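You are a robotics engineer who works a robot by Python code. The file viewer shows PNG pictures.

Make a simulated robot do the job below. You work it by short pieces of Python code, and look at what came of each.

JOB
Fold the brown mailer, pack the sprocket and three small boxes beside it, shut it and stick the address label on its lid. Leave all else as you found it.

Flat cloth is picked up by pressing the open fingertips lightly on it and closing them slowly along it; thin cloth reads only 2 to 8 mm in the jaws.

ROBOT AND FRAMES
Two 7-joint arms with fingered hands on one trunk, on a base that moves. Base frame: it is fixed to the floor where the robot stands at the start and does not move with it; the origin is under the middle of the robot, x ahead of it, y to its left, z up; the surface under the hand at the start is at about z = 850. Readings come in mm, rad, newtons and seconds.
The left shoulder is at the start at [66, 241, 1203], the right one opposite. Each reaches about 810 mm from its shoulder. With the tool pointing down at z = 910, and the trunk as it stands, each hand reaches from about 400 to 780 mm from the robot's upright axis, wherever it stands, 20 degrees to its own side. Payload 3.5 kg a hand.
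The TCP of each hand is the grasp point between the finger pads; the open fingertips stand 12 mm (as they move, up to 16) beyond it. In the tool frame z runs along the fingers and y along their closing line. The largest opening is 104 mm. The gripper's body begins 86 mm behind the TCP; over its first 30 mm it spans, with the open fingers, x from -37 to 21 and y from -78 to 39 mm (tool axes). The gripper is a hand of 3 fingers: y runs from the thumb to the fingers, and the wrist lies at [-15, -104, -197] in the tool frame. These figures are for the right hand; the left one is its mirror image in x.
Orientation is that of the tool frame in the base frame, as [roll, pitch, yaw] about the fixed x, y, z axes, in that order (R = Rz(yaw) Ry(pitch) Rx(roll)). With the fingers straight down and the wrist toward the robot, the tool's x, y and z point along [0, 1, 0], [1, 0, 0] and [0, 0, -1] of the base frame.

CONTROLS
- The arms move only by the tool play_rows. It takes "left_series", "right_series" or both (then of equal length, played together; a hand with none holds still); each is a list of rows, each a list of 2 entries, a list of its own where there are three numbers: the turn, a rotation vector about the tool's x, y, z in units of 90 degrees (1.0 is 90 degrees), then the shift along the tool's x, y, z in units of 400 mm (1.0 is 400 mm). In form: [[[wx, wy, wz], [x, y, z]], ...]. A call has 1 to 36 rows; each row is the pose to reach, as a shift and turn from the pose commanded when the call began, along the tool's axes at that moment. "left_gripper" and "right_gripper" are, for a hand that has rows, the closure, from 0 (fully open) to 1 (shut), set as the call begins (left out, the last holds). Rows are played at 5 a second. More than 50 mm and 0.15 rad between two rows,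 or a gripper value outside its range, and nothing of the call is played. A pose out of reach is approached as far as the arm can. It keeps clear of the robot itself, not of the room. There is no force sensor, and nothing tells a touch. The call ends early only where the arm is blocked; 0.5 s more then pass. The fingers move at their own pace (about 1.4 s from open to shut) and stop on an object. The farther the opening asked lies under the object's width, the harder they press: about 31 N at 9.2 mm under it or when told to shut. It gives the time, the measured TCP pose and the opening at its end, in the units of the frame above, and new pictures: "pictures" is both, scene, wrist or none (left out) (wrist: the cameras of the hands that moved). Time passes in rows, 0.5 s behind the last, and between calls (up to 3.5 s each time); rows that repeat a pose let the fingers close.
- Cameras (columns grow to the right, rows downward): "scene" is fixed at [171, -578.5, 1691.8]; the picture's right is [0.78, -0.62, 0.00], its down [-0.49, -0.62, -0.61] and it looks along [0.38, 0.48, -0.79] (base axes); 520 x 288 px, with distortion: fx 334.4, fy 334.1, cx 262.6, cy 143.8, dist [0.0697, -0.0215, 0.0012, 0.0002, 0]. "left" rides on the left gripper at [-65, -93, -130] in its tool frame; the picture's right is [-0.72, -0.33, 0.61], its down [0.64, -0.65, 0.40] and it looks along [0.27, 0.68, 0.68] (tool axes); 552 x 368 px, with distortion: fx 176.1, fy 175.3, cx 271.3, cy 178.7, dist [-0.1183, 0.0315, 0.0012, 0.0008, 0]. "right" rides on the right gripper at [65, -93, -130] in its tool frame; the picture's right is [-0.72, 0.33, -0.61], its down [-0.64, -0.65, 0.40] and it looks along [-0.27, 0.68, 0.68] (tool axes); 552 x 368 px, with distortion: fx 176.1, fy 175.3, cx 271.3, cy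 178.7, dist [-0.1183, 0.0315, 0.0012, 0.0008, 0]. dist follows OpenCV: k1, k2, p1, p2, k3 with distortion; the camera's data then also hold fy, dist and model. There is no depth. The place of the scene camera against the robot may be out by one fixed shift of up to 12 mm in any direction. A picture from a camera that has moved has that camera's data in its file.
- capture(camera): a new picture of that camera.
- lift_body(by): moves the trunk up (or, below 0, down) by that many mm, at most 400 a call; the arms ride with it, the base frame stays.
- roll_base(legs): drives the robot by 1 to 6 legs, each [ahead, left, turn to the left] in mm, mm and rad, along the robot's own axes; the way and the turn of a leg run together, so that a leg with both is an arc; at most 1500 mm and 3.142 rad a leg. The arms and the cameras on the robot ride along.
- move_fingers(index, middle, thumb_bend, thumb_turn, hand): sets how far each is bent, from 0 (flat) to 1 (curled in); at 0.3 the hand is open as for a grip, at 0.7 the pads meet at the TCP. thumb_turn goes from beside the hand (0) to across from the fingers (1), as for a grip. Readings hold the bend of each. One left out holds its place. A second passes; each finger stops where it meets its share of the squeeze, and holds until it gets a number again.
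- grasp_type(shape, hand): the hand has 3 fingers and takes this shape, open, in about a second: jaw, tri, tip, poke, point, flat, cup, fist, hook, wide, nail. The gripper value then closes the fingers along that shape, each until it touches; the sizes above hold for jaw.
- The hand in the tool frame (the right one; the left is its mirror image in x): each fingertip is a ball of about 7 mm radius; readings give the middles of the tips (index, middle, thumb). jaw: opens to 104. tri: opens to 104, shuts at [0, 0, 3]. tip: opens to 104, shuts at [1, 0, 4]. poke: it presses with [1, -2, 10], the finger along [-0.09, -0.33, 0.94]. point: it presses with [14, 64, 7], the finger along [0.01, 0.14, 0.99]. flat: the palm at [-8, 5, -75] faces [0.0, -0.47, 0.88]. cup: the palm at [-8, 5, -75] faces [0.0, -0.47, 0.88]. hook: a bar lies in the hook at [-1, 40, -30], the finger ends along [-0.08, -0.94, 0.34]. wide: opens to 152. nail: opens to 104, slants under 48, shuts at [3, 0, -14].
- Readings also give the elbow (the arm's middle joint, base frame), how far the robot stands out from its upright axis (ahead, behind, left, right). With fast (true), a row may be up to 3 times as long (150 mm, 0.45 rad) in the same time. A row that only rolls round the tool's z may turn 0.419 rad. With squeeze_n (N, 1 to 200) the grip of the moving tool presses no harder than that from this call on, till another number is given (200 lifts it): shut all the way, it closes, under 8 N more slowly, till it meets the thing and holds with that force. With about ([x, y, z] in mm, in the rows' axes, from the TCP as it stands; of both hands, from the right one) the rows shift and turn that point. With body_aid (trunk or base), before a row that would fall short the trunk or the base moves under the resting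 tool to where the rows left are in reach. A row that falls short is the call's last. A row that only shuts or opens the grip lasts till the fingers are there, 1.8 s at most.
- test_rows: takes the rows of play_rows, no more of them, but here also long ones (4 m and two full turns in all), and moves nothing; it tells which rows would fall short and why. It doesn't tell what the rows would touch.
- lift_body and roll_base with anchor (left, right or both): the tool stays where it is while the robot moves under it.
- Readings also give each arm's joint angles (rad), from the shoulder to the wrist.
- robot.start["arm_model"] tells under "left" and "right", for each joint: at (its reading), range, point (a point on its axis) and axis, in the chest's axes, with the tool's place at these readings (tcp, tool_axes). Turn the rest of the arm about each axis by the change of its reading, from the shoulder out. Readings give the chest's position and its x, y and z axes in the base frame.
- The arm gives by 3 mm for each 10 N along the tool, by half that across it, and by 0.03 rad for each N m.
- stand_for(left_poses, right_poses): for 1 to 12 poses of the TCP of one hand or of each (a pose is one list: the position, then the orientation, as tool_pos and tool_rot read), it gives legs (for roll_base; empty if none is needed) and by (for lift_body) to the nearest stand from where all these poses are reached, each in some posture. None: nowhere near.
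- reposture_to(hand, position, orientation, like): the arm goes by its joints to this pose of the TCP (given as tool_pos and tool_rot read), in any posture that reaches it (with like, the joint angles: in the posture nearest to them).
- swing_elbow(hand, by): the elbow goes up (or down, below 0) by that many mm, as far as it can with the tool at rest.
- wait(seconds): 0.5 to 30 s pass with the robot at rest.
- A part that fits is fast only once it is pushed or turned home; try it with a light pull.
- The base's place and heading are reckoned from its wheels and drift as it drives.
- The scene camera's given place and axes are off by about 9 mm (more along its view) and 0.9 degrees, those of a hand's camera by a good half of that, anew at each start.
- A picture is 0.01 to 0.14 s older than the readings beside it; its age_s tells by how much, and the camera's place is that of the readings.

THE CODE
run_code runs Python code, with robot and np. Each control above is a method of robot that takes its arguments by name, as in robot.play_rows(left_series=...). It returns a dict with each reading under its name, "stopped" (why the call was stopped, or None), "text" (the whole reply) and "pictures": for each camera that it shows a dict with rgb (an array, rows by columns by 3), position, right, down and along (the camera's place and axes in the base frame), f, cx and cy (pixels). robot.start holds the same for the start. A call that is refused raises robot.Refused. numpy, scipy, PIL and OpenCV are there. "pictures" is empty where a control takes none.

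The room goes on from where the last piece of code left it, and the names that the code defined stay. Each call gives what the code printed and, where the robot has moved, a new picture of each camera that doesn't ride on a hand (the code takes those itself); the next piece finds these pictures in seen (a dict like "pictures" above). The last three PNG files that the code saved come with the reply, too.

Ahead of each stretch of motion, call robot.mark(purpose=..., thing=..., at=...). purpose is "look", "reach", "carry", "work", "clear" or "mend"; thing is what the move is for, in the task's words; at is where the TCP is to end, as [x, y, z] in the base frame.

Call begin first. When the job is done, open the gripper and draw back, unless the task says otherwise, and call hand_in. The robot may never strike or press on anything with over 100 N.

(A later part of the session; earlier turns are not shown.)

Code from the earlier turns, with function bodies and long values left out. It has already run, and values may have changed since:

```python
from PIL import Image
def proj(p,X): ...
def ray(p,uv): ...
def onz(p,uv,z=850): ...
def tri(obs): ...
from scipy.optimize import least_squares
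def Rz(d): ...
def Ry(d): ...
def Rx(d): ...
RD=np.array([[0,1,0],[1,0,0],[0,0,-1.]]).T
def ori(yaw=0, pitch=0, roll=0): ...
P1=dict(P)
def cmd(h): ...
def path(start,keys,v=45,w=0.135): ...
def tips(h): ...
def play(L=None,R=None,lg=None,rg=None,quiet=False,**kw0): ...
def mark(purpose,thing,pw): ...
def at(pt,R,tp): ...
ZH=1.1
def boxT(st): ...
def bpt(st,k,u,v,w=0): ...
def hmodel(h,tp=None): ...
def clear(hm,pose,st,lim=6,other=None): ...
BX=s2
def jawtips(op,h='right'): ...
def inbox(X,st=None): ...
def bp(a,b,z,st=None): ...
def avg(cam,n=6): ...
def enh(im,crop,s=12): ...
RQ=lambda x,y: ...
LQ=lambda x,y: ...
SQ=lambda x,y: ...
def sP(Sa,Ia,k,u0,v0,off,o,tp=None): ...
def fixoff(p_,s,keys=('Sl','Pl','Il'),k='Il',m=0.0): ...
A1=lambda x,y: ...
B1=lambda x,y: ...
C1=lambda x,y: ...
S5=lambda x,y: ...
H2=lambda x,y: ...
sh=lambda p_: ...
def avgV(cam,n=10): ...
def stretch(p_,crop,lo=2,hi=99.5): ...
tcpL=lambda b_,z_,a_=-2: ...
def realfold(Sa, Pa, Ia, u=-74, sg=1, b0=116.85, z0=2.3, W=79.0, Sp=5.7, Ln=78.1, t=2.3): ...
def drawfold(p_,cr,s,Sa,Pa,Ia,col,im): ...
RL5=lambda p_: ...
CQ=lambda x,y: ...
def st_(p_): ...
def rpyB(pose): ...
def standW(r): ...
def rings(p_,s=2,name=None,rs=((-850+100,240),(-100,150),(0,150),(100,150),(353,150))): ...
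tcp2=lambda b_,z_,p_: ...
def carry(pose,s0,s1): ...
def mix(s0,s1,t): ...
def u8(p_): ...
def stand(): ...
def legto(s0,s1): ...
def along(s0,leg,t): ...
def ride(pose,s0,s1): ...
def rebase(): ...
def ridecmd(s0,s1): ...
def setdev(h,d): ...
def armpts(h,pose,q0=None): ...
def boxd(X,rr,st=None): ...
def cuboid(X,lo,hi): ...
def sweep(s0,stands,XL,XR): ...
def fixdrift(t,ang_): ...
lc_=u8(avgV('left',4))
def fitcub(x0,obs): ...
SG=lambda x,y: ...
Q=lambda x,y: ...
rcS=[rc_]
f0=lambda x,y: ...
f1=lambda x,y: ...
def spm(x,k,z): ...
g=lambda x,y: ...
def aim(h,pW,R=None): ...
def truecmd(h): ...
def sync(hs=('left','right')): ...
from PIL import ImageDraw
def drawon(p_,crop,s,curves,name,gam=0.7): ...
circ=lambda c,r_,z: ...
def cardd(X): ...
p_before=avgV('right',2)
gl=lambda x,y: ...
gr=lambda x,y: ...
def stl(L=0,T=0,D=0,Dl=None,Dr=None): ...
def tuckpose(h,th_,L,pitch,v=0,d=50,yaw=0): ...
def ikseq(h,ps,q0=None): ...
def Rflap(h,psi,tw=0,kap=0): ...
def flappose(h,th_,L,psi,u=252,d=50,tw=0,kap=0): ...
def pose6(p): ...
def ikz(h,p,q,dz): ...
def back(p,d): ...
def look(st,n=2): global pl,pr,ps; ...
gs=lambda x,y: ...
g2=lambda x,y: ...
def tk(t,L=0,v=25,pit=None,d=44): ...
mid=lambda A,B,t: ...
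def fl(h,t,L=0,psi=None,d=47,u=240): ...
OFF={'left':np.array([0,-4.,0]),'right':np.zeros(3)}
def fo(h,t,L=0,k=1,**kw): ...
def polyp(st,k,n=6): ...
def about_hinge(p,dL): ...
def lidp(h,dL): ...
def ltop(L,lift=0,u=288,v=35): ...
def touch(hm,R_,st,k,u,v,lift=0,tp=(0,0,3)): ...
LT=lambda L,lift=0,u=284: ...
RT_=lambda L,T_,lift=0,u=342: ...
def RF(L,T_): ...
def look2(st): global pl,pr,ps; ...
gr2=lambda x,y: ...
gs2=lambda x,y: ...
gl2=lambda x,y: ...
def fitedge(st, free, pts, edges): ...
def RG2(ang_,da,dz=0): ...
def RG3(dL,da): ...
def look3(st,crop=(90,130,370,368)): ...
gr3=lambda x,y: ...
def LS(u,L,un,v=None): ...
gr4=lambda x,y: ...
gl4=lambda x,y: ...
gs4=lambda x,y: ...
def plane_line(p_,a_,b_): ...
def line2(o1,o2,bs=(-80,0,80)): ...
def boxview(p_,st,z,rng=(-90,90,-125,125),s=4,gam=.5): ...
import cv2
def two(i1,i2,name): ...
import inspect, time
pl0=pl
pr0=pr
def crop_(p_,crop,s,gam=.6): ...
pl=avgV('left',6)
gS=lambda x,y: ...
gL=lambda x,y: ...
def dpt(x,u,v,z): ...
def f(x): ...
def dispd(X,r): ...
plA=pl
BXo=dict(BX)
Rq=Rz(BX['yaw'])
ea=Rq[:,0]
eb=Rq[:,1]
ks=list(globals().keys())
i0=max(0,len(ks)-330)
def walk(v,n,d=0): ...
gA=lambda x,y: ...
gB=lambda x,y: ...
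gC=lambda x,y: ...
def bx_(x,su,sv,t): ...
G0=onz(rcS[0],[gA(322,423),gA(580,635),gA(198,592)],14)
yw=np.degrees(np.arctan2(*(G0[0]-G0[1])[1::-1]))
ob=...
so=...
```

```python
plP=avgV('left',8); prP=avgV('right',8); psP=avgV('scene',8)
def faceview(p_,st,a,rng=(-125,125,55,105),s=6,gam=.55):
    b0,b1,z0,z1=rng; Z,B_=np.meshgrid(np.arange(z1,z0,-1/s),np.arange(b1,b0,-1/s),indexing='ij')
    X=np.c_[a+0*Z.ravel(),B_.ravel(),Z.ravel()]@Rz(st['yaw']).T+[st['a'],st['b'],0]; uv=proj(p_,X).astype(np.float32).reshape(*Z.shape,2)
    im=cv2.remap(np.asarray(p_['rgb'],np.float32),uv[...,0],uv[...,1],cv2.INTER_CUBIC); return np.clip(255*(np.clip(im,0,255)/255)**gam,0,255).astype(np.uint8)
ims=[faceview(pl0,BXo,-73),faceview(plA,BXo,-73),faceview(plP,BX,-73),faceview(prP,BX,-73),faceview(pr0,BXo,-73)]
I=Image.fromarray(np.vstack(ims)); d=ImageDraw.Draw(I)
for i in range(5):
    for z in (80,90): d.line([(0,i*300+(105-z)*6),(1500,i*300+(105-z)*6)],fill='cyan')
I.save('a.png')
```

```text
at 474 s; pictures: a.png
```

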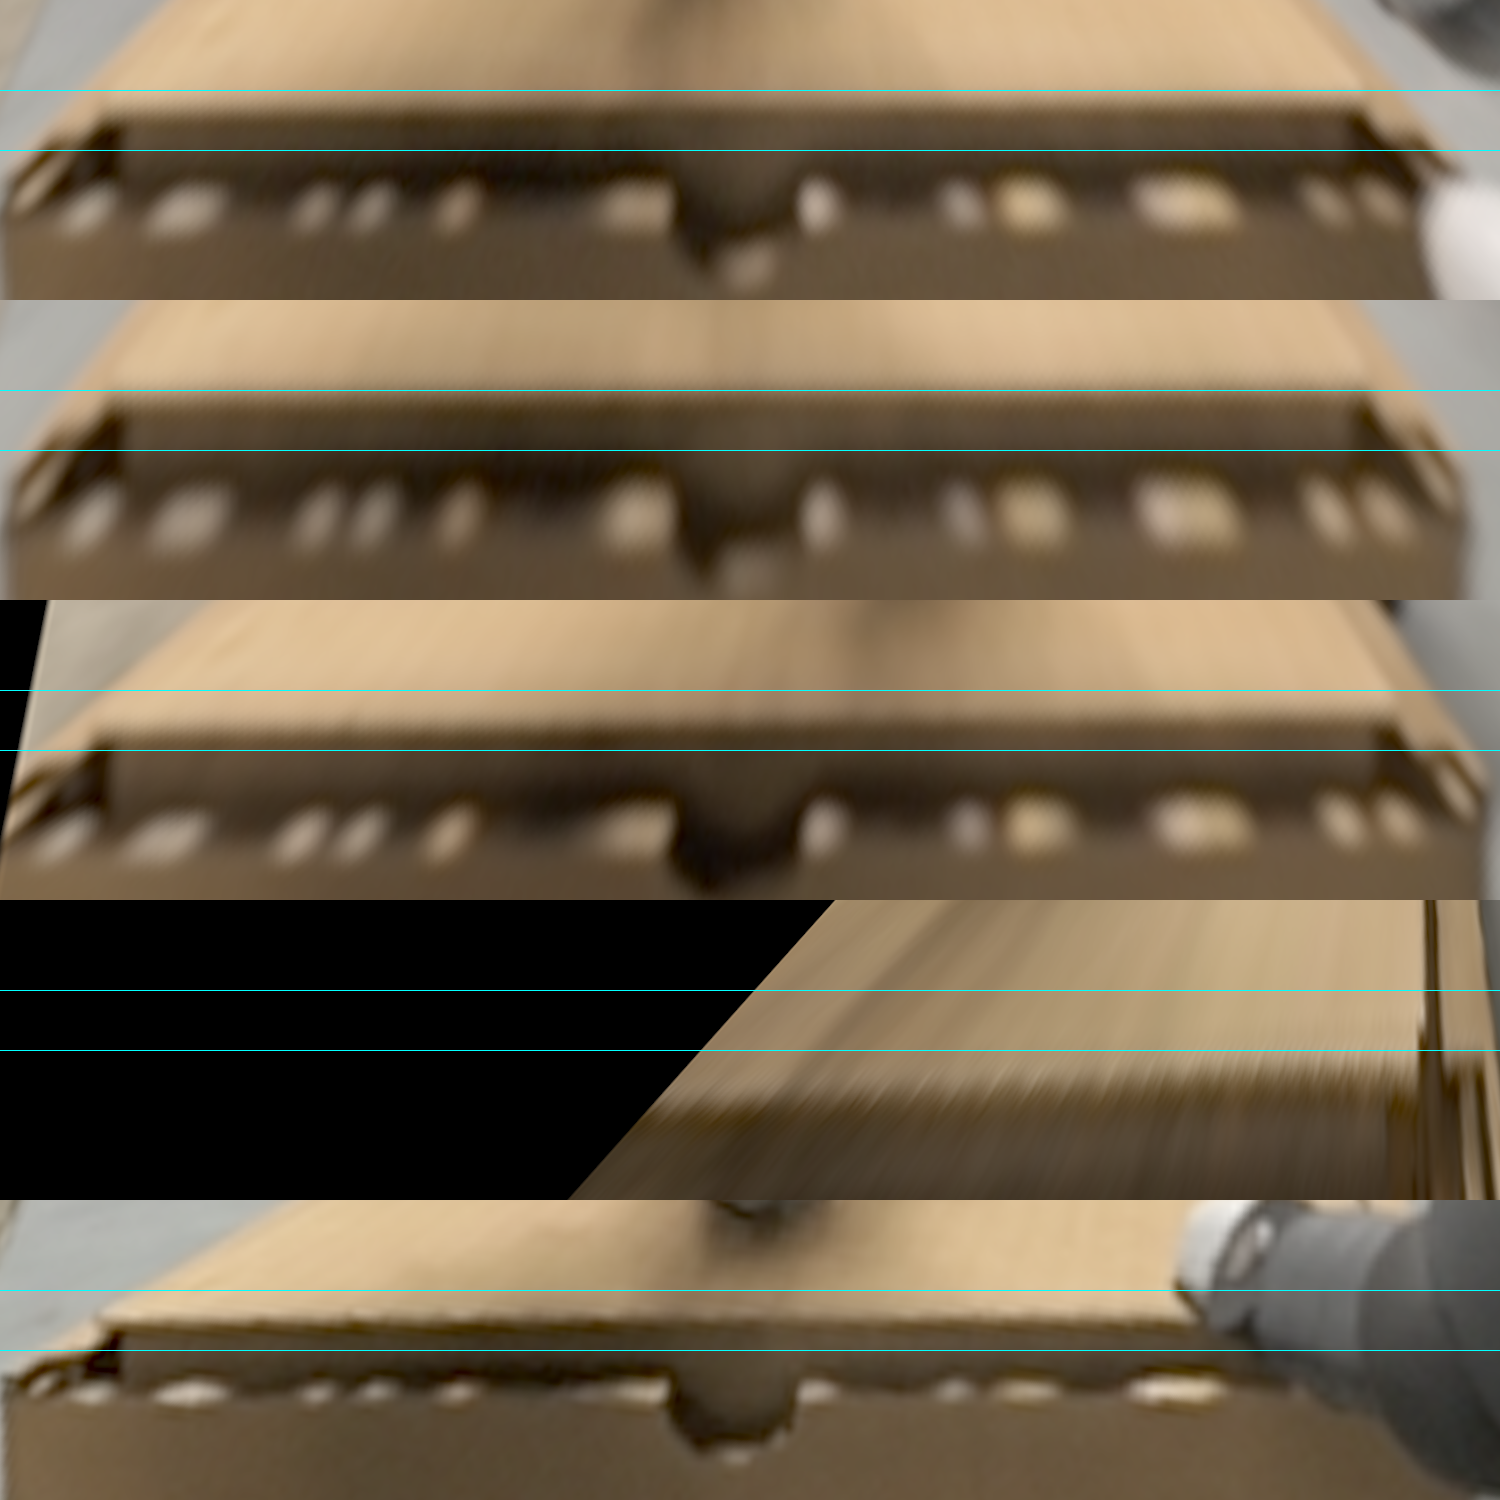

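```python
st=stl(87,90,90)
drawon(plP,(180,120,400,368),6,[(polyp(st,'L'),'red'),(polyp(st,'F'),'cyan'),(polyp(st,'Pr'),'yellow'),(polyp(st,'Pl'),'yellow')],'l.png')
drawon(prP,(0,30,310,320),5,[(polyp(st,'L'),'red'),(polyp(st,'F'),'cyan'),(polyp(st,'Pr'),'yellow'),(polyp(st,'Pl'),'yellow')],'r.png')
drawon(psP,(160,120,280,220),12,[(polyp(st,'L'),'red'),(polyp(st,'F'),'cyan'),(polyp(st,'Pr'),'yellow'),(polyp(st,'Pl'),'yellow')],'s.png')
print(OFF)
```

```text
{'left': array([ 0., -4.,  0.]), 'right': array([0., 0., 0.])}
at 474 s; pictures: l.png, r.png, s.png
```

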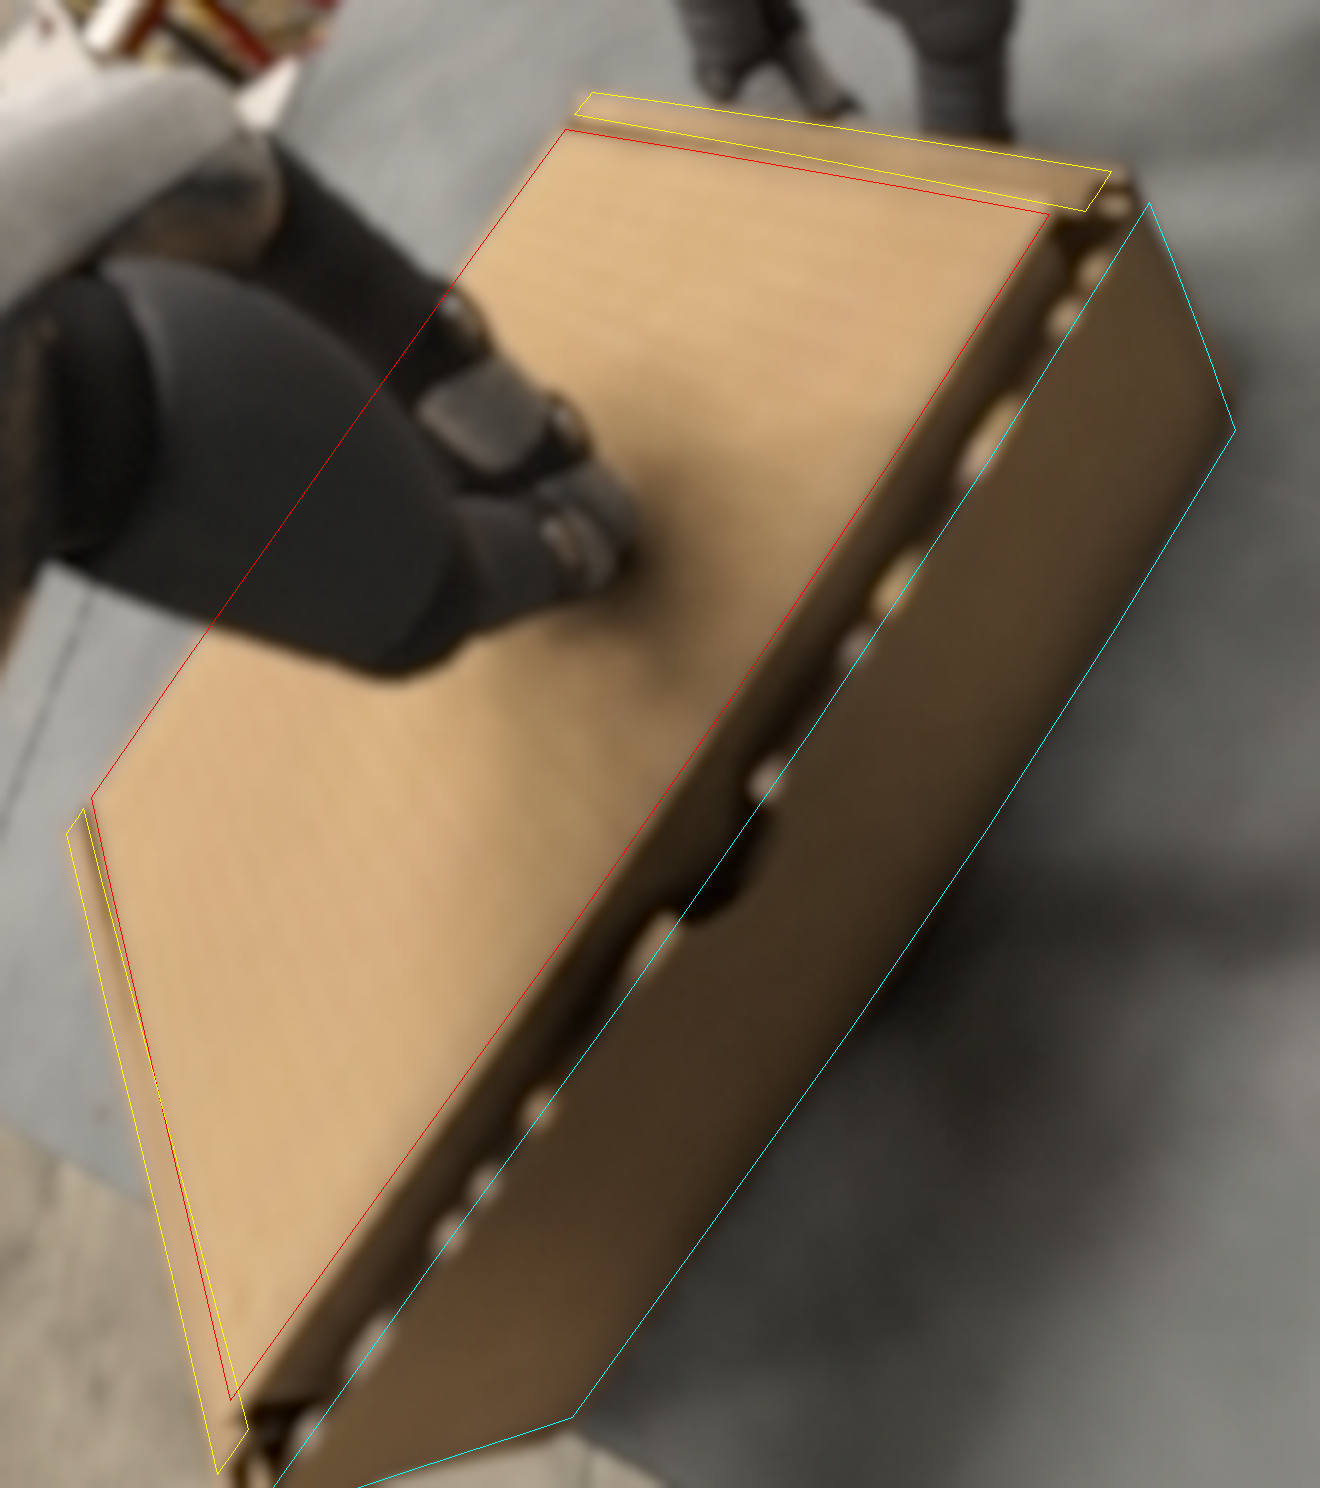

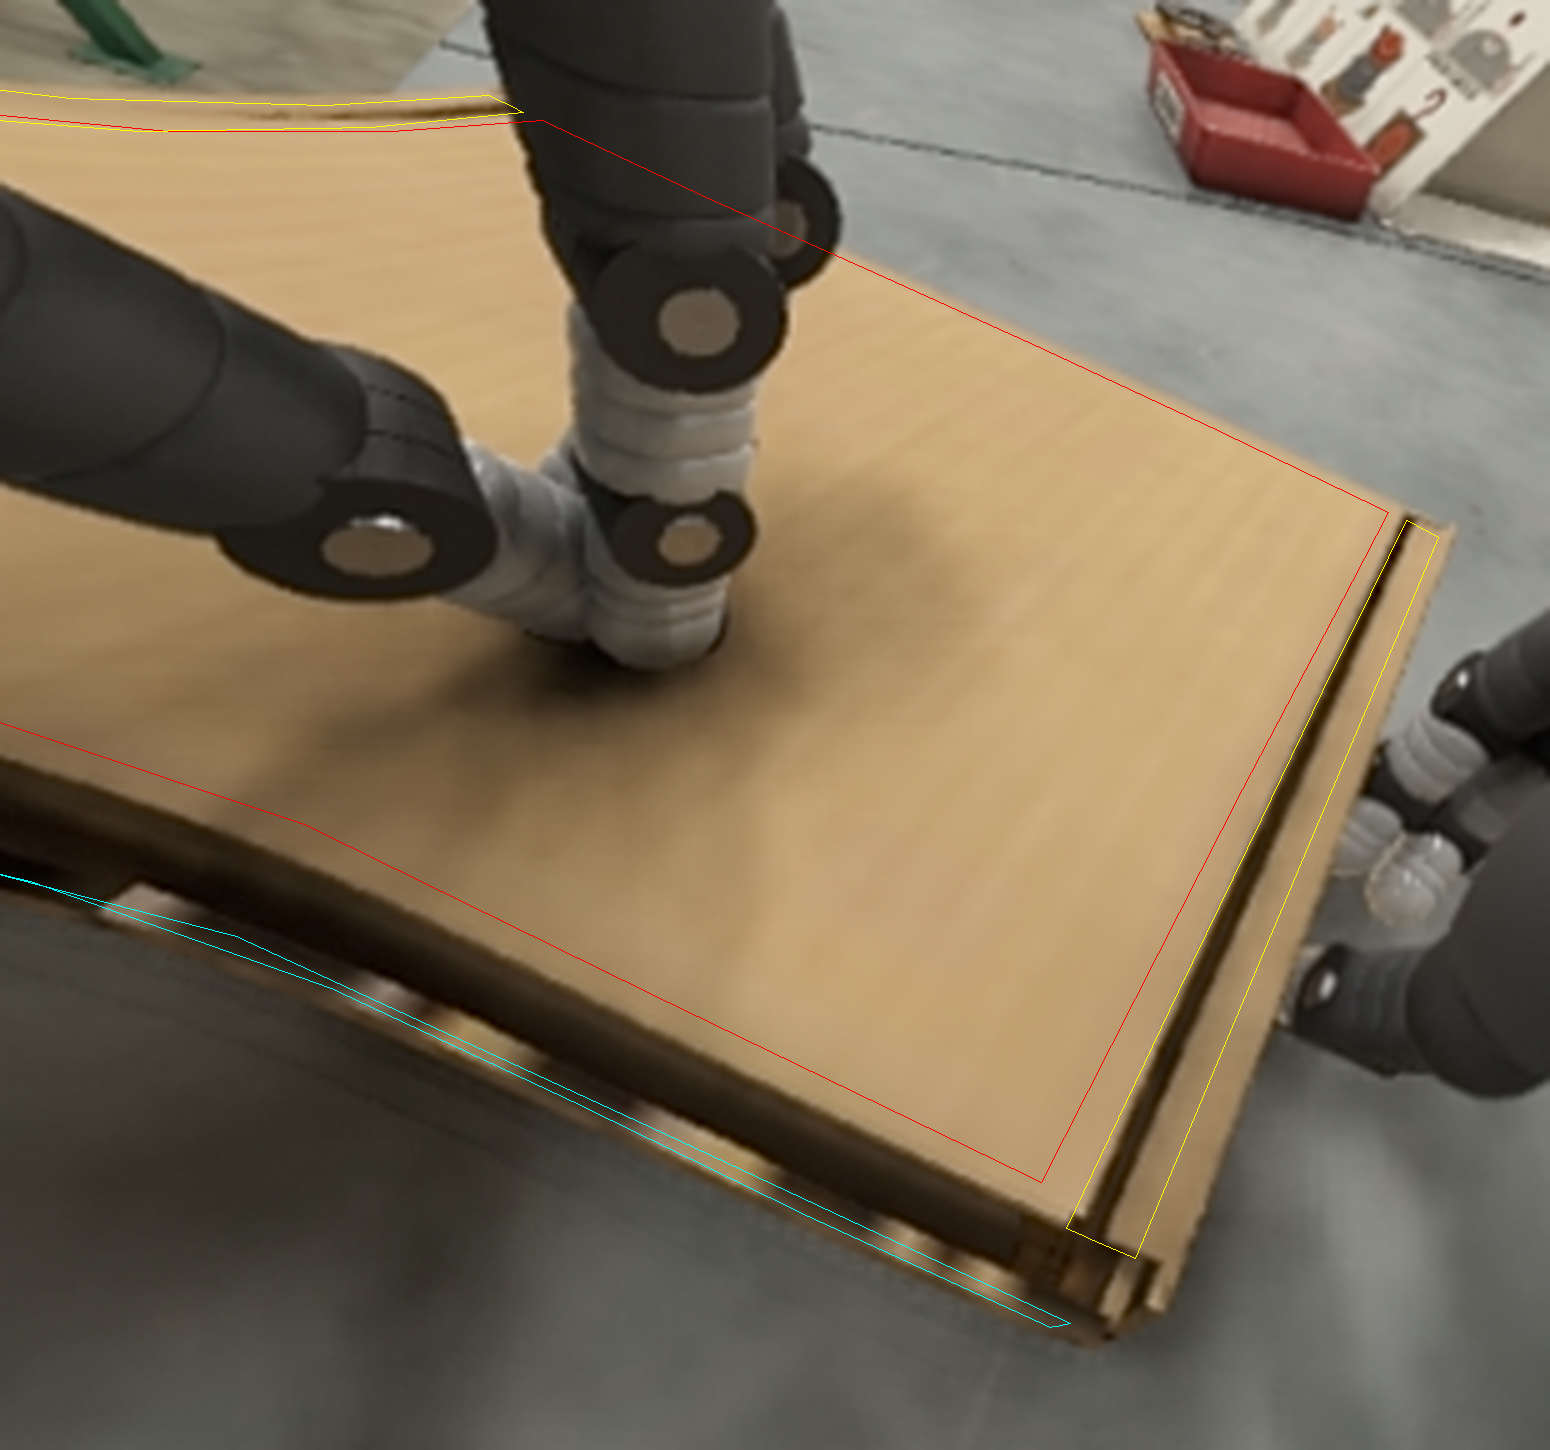

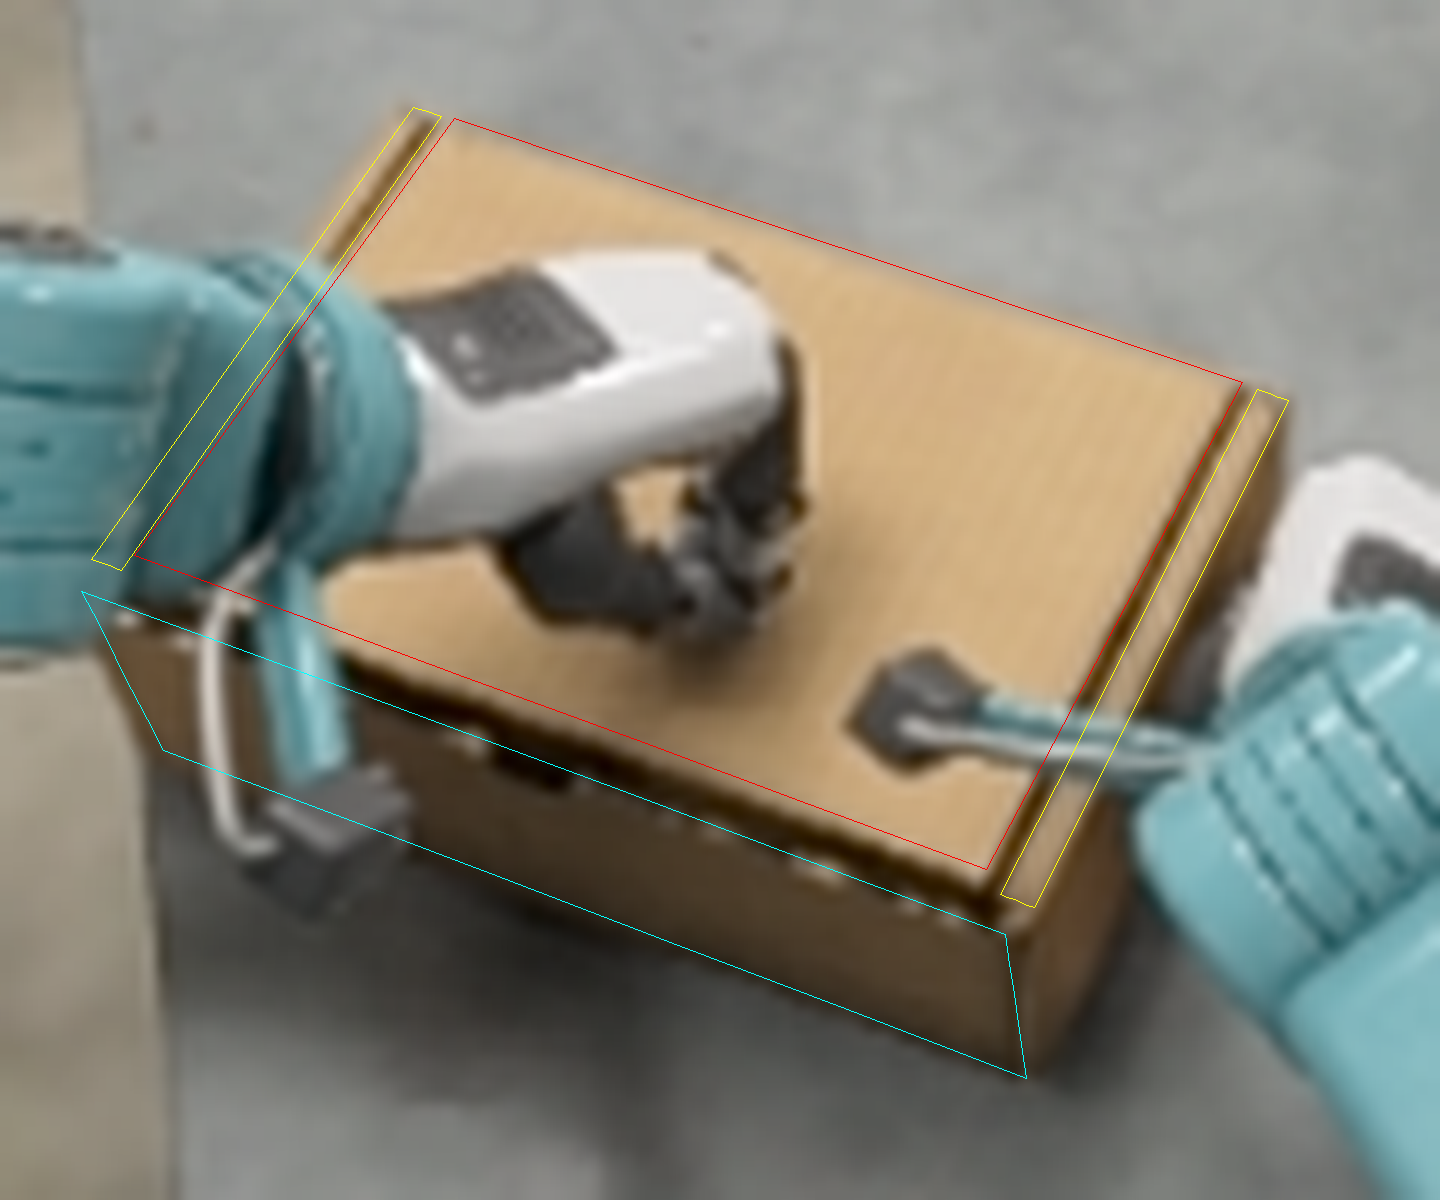

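```python
def shiftBX(da,db,dy=0):
    global Rq,ea,eb
    p_=bp(da,db,0); BX.update(a=round(float(p_[0]),1),b=round(float(p_[1]),1),yaw=round(BX['yaw']+dy,1)); Rq=Rz(BX['yaw']); ea=Rq[:,0]; eb=Rq[:,1]
shiftBX(-2,1,0.4); print(BX)
JL=jawtips(42,'left'); hL=hmodel('left',JL)
RN=Rq@ori(-20,28,0)
thp=lambda a,z,b=1.5: at(bp(a,b,z),RN,JL[2])
for a,z,L_a in ((-92,83,87),(-84,81.5,87),(-81,81.5,87),(-80,96,81),(-77,113,75)):
    print(a,z,clear(hL,thp(a,z),stl(L_a,90-(90-L_a),90),8))
ikseq('left',[thp(-92,110),thp(-84,81.5),thp(-61,113)])
def Rcl(h,p,r=22): return Rq@Ry(-p)@Rx(r if h=='right' else -r)@RD
JRc=np.array([[5.9,16.3,4.2],[-11.3,15.8,4.7],[0.2,-17.2,3.2]]); JLc=JRc*[-1,1,1]
hRc=hmodel('right',JRc); hLc=hmodel('left',JLc)
def clp(h,tl,gap,A=-40,Z=46,p0=30,k=.8,sh=(0,0,0)):
    s=1 if h=='left' else -1; c,sn=np.cos(np.radians(tl)),np.sin(np.radians(tl)); d=77.6-A
    return at(bp(77.6-d*c+Z*sn+sh[0],s*(119.1+7+gap)+sh[1],d*sn+Z*c+sh[2]),Rcl(h,p0-k*tl),(JLc if h=='left' else JRc)[0])
def sttilt(tl,L=76):
    s=stl(L,L,90); s['tilt']=-tl; c,sn=np.cos(np.radians(tl)),np.sin(np.radians(tl)); p_=bp(77.6-77.6*c,0,77.6*sn); s.update(a=p_[0],b=p_[1],z=p_[2]); return s
print(inbox(bpt(sttilt(50),'base',-77.6,0)).round())
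for h,hm_ in (('left',hLc),('right',hRc)):
    for tl in (0,25,52): print(h,tl,clear(hm_,clp(h,tl,0),sttilt(tl),7))
    ikseq(h,[clp(h,tl,0,sh=(12,0,0)) for tl in (0,25,52)])
```

```text
{'a': -25.2, 'b': -24.0, 'yaw': 54.3, 'z': 0, 'tilt': 0, 'roll': 0, 'B': 91.0, 'L': 0.2, 'Dr': 0, 'EBr': 89.7, 'F': 86.1, 'EFr': 86.8, 'Sr': 89.1, 'Pr': 88, 'Ir': 92, 'EBl': 90, 'EFl': 90, 'Dl': -0.2, 'Sl': 90, 'Pl': 90, 'Il': 90}
-92 83 {'thb-F': 7, 'thbTip-F': 2}
-84 81.5 {'thb-F': -1, 'thbTip-F': -5, 'thb-L': 8, 'thbTip-L': 4, 'thb-T': 7, 'thbTip-T': 3}
-81 81.5 {'thb-F': -3, 'thbTip-F': -6, 'thb-L': 5, 'thbTip-L': 1, 'thb-T': 4, 'thbTip-T': 0}
-80 96 {'thb-L': 5, 'thbTip-L': 2, 'thb-T': 4, 'thbTip-T': -1}
-77 113 {'thb-L': 5, 'thbTip-L': 1, 'thb-T': 3, 'thbTip-T': -1}
   left [-69.  -7. 126.] e 0.000 [ 1.03  0.13 -1.74  1.84 -0.2  -1.32  1.52] wd [399] elbow [-233.  349.  285.]
   left [-61.  -7.  98.] e 0.000 [ 1.    0.13 -1.77  1.74 -0.25 -1.25  1.56] wd [419] elbow [-239.  345.  276.]
   left [-38.  -7. 129.] e 0.000 [ 1.07  0.13 -1.71  1.75 -0.16 -1.23  1.51] wd [417] elbow [-226.  347.  295.]
[-22.  -0. 120.]
left 0 {'idx-EFl': 3, 'idxTip-EFl': 2, 'idx-Sl': 1, 'idxTip-Sl': 0, 'thb-Sl': 6, 'thbTip-Sl': 5, 'idx-Pl': 6}
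left 25 {'idx-EFl': 3, 'idxTip-EFl': 2, 'idx-Sl': 1, 'idxTip-Sl': 0, 'thb-Sl': 6, 'thbTip-Sl': 5, 'idx-Pl': 6}
left 52 {'idx-EFl': 3, 'idxTip-EFl': 2, 'idx-Sl': 1, 'idxTip-Sl': 0, 'thb-Sl': 6, 'thbTip-Sl': 5, 'idx-Pl': 6}
   left [-43. 133.  39.] e 0.000 [ 0.7   0.55 -1.55  1.74 -0.67 -0.85  2.01] wd [419] elbow [-328.  460.  241.]
   left [-14. 133.  90.] e 0.000 [ 1.04  0.55 -1.57  1.82  0.18 -0.89  1.68] wd [403] elbow [-266.  467.  308.]
   left [ 38. 133. 126.] e 0.000 [ 1.36  0.39 -1.63  1.42  1.09 -0.86  1.23] wd [479] elbow [-209.  427.  380.]
right 0 {'idx-EFr': 1, 'idxTip-EFr': 0, 'idx-Sr': 0, 'idxTip-Sr': -1, 'thb-Sr': 6, 'thbTip-Sr': 5, 'idx-Pr': 5}
right 25 {'idx-EFr': 1, 'idxTip-EFr': 0, 'thbTip-EFr': 7, 'idx-Sr': 0, 'idxTip-Sr': -1, 'thb-Sr': 6, 'thbTip-Sr': 5, 'idx-Pr': 5}
right 52 {'idx-EFr': 1, 'idxTip-EFr': 0, 'thbTip-EFr': 7, 'idx-Sr': 0, 'idxTip-Sr': -1, 'thb-Sr': 6, 'thbTip-Sr': 5, 'idx-Pr': 5}
   right [ -43. -133.   39.] e 0.000 [-0.18  0.79 -0.46  1.9  -0.73 -0.35  1.76] wd [384] elbow [-435. -374.  238.]
   right [ -14. -133.   90.] e 0.000 [ 0.43  1.11 -0.91  2.02  0.27 -0.65  1.41] wd [358] elbow [-331. -418.  322.]
   right [  38. -133.  126.] e 0.000 [ 0.94  0.98 -1.09  1.7   1.1  -0.95  0.93] wd [428] elbow [-252. -387.  350.]
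at 474 s; pictures: none, as the robot has not moved
```

```python
sync(['left']); p0,R0=cmd('left')
mark('mend','brown mailer lid',thp(-92,82.5)[0])
play(L=[(np.r_[p0[:2],112],R0)],quiet=True)
Lp=path(cmd('left'),[thp(-88,118),thp(-93,95),thp(-92,82.5)],v=22)
play(L=Lp,lg=0.6)
print(inbox(tips('left')[2]).round(1))
look(stl(87,90,90),3)
st=stl(87,90,90)
drawon(pl,(150,100,420,368),5,[(polyp(st,'L'),'red'),(polyp(st,'F'),'cyan'),(circ(tips('left')[2],7.5,pl) if False else [tips('left')[2]],'lime'),([bp(-81.8,0,79.5)],'yellow')],'l.png')
```

```text
left at [-61.5 -84.4  97.1] [34.4 27.9  0.2] dev [-1.4 -0.2 -1.7] 0.3deg open 40.5 q [ 0.98  0.13 -1.77  1.77 -0.27 -1.27  1.56]
   tips [[-36.4, -74.6, 106.4], [-45.9, -60.7, 107.1], [-81.9, -98.0, 80.7]] tool [[-6.0, 27.6, 4.0], [10.8, 27.9, 3.5], [0.2, -29.3, 3.1]]
[-93.2   2.8  80.7]
at 476 s; pictures: scene, r.png, s.png, l.png
```

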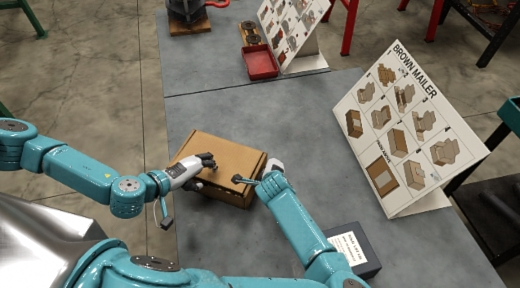

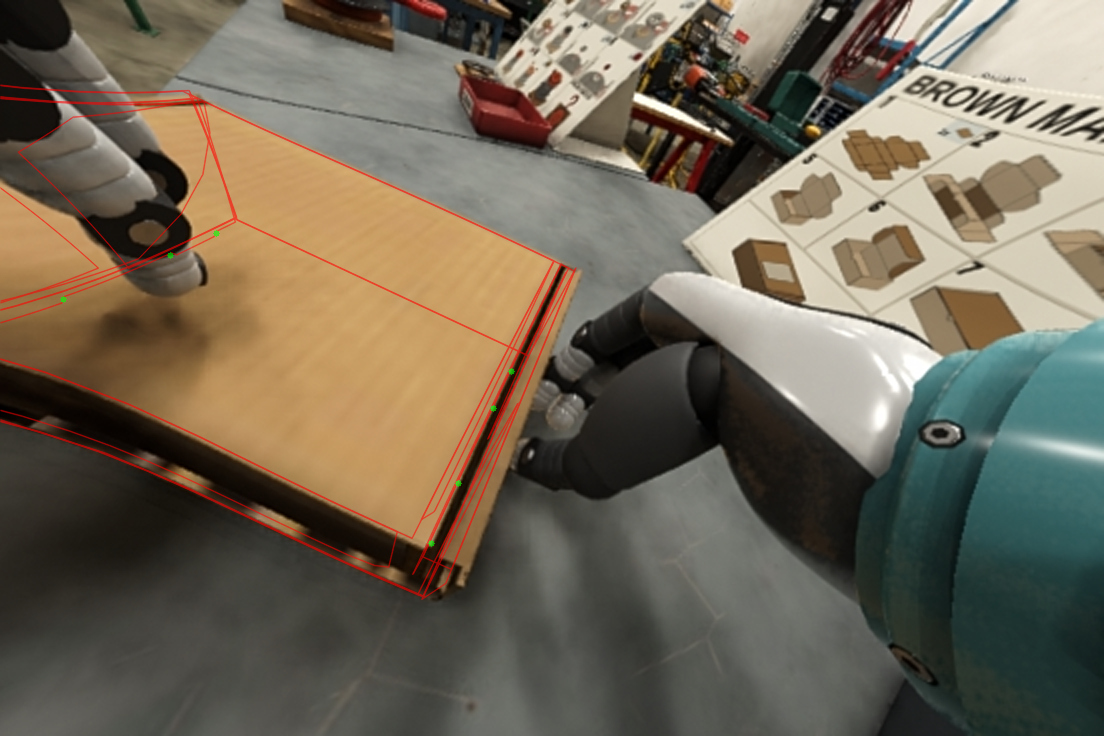

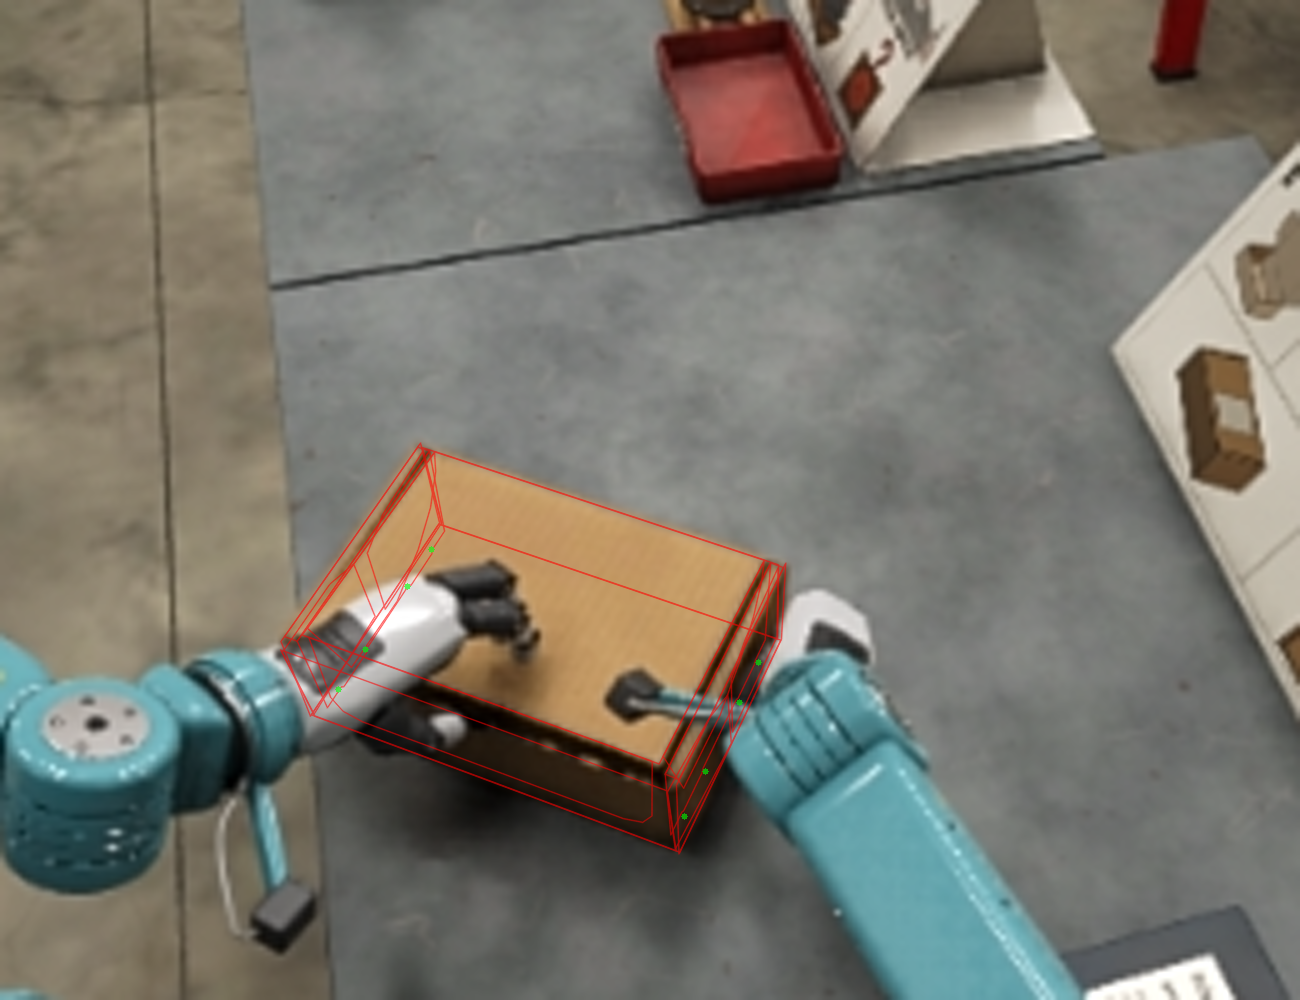

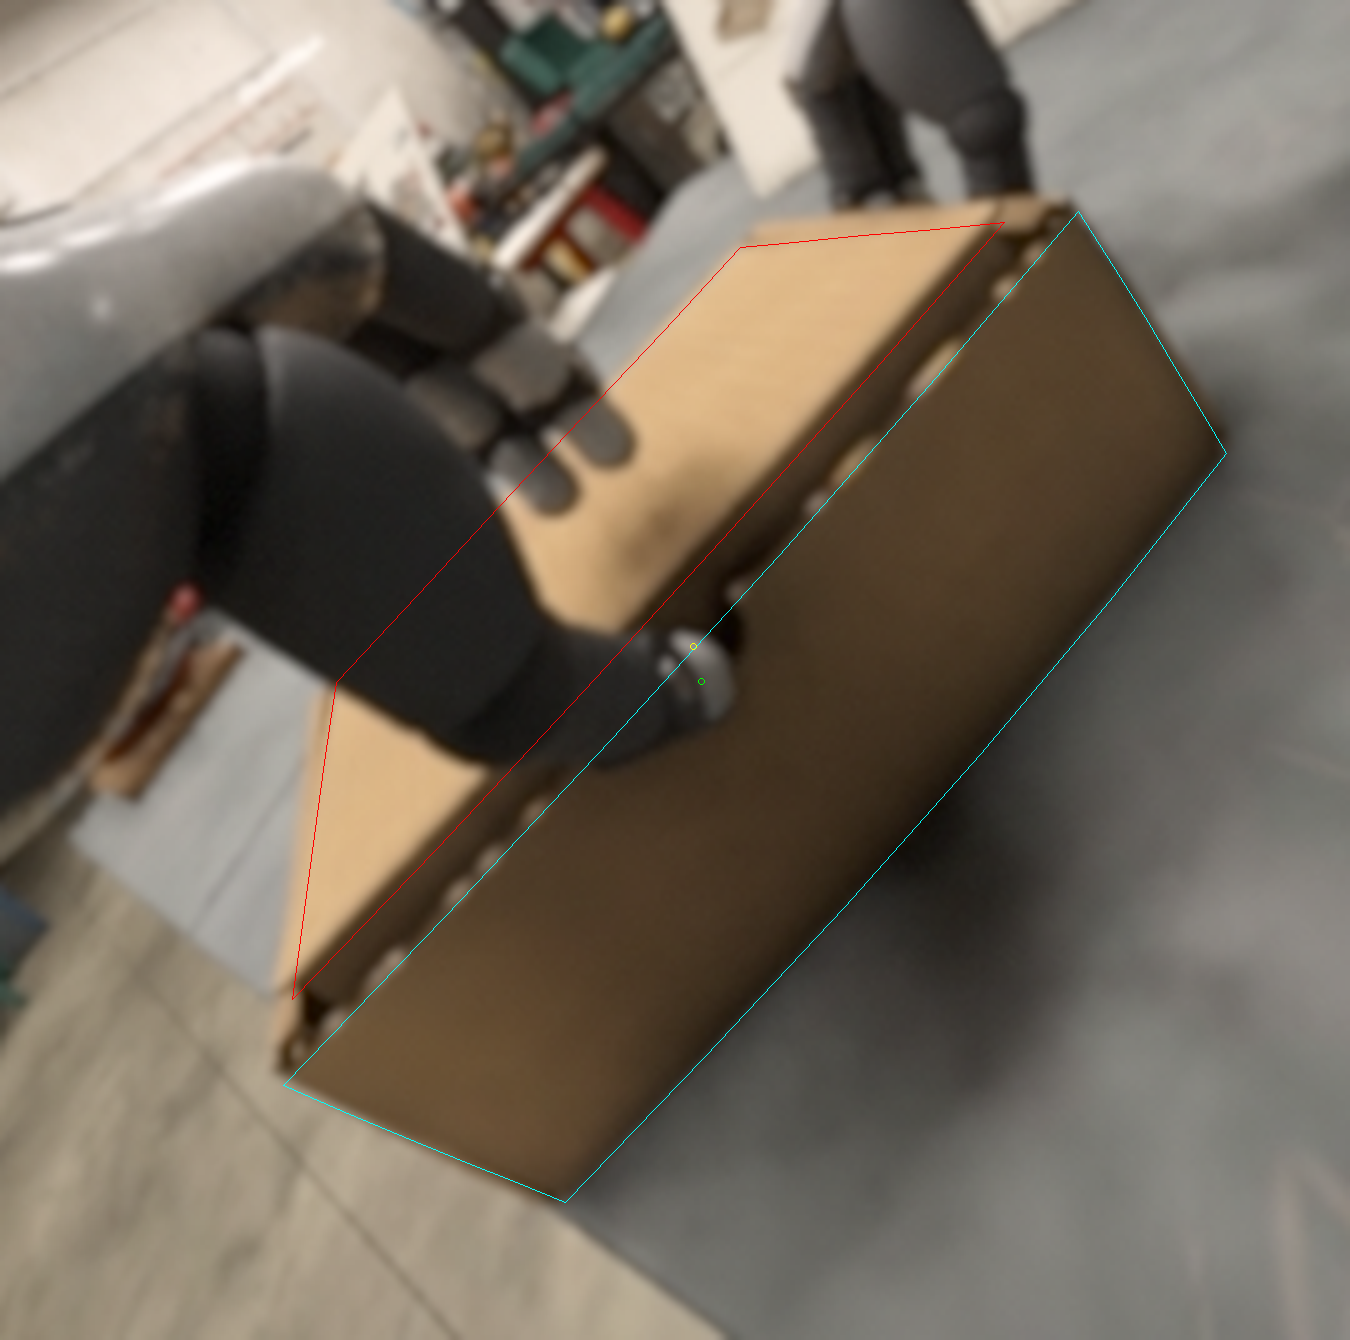

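```python
Lp=[thp(a,z,-0.5) for a,z in ((-84,83.3),(-77,83.3),(-73.5,87),(-70,93),(-66.5,101),(-63,109),(-60.5,115))]
pRpre=clp('right',0,14,sh=(14,0,0))
c0=cmd('right'); Rp=path(c0,[(c0[0]-12*eb+[0,0,2],c0[1]),pRpre],v=14,w=.11)
print(len(Lp),len(Rp))
mark('mend','brown mailer lid',Lp[-1][0])
play(L=Lp,R=Rp)
print(inbox(tips('left')[2]).round(1))
look(stl(77,77,90),3)
```

```text
7 6
left at [-40.7 -61.9 132.1] [34.4 27.9  0.2] dev [-0.6 -2.1  0.8] 0.3deg open 40.2 q [ 1.06  0.12 -1.7   1.76 -0.16 -1.25  1.5 ]
   tips [[-15.7, -52.1, 141.4], [-25.1, -38.2, 142.1], [-61.1, -75.5, 115.7]] tool [[-6.0, 27.6, 4.0], [10.8, 27.9, 3.5], [0.2, -29.3, 3.1]]
right at [  70.1 -142.1   39.4] [65.6 31.6 19. ] dev [-0.3  1.1  0.1] 0.3deg open 16.9 q [-0.22  0.78 -0.39  1.89 -0.66 -0.29  1.68]
   tips [[73.2, -125.5, 46.2], [87.7, -132.6, 39.8], [61.1, -152.2, 28.4]] tool [[6.0, 16.6, 4.2], [-11.3, 15.8, 4.7], [0.2, -17.2, 3.2]]
[-62.8  -0.9 115.7]
at 478 s; pictures: scene, l.png, r.png, s.png
```

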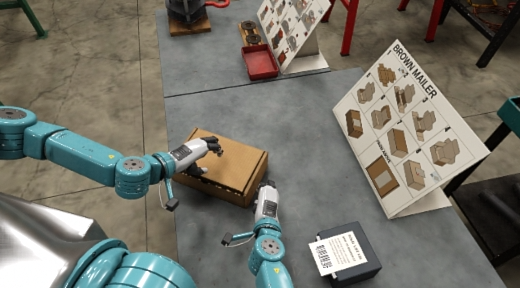

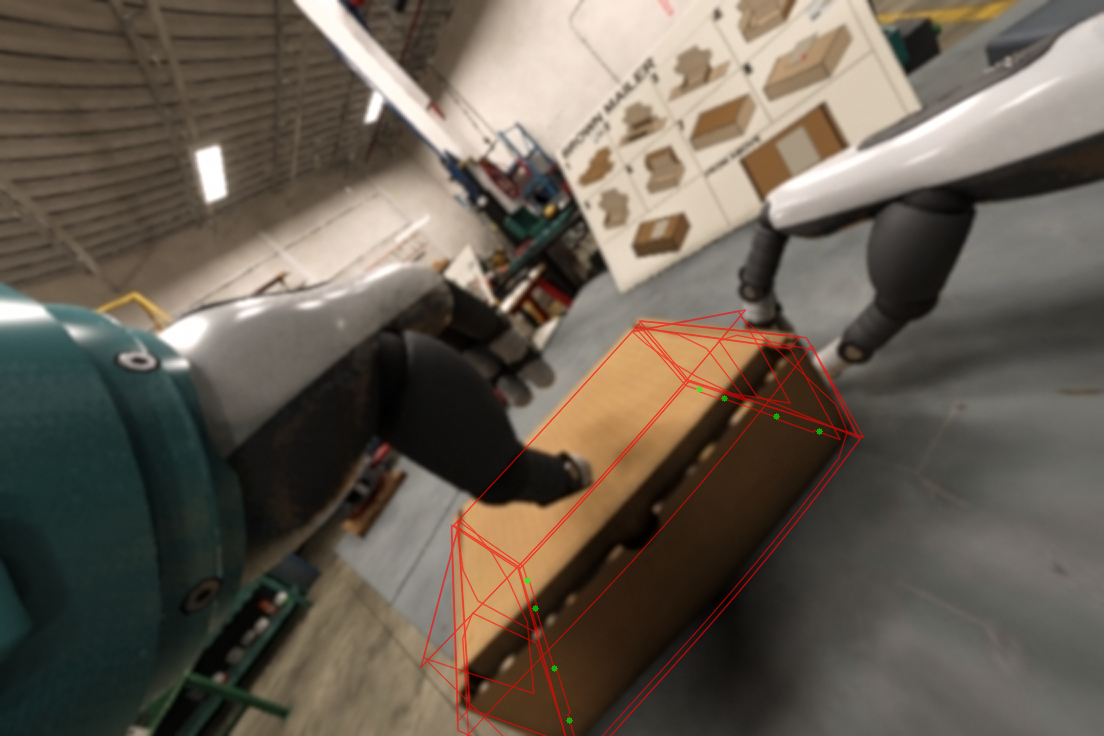

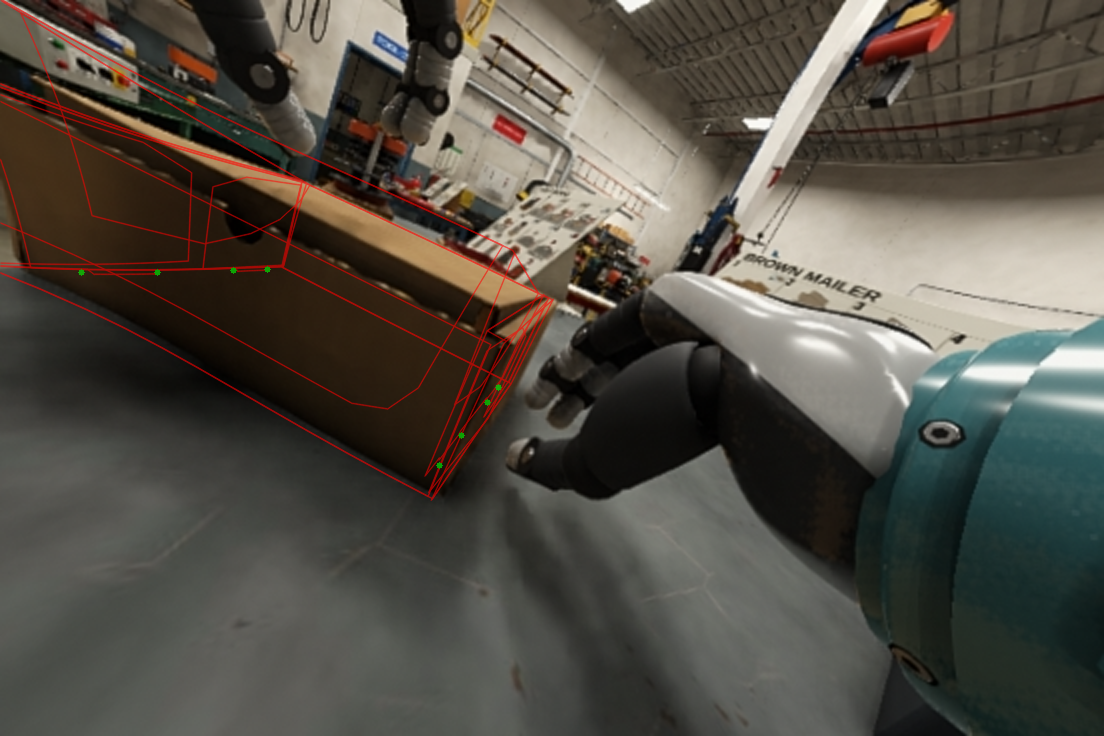

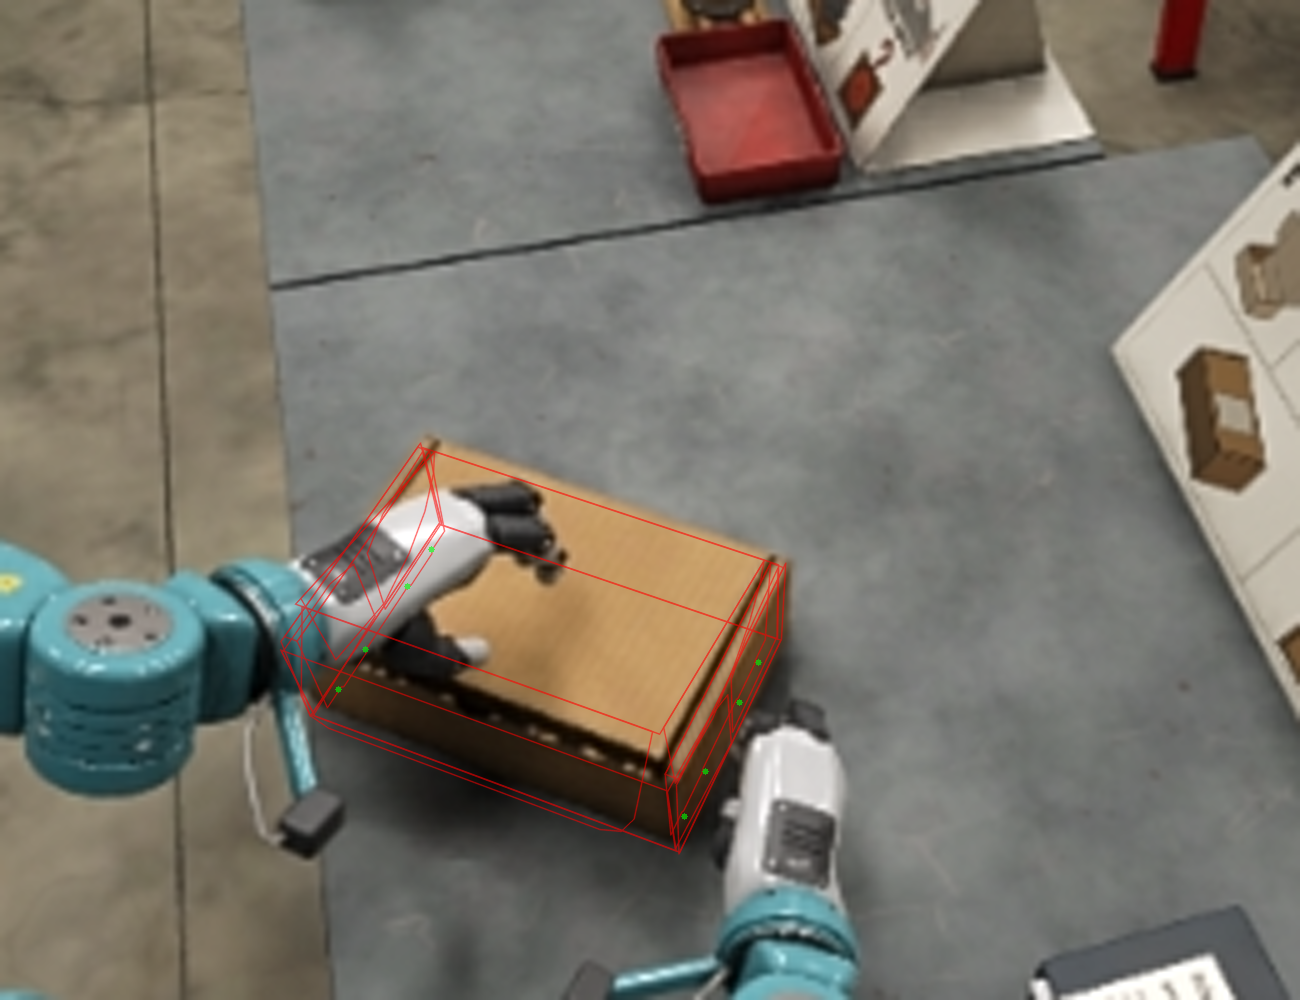

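```python
pl=avgV('left',6); pr=avgV('right',6); ps=avgV('scene',6)
drawon(pr,(0,20,300,260),5.5,[],'r.png',gam=.55); drawon(pl,(210,140,450,368),6,[],'l.png',gam=.6); drawon(ps,(160,120,280,220),12,[],'s.png')
```

```text
at 478 s; pictures: r.png, l.png, s.png
```

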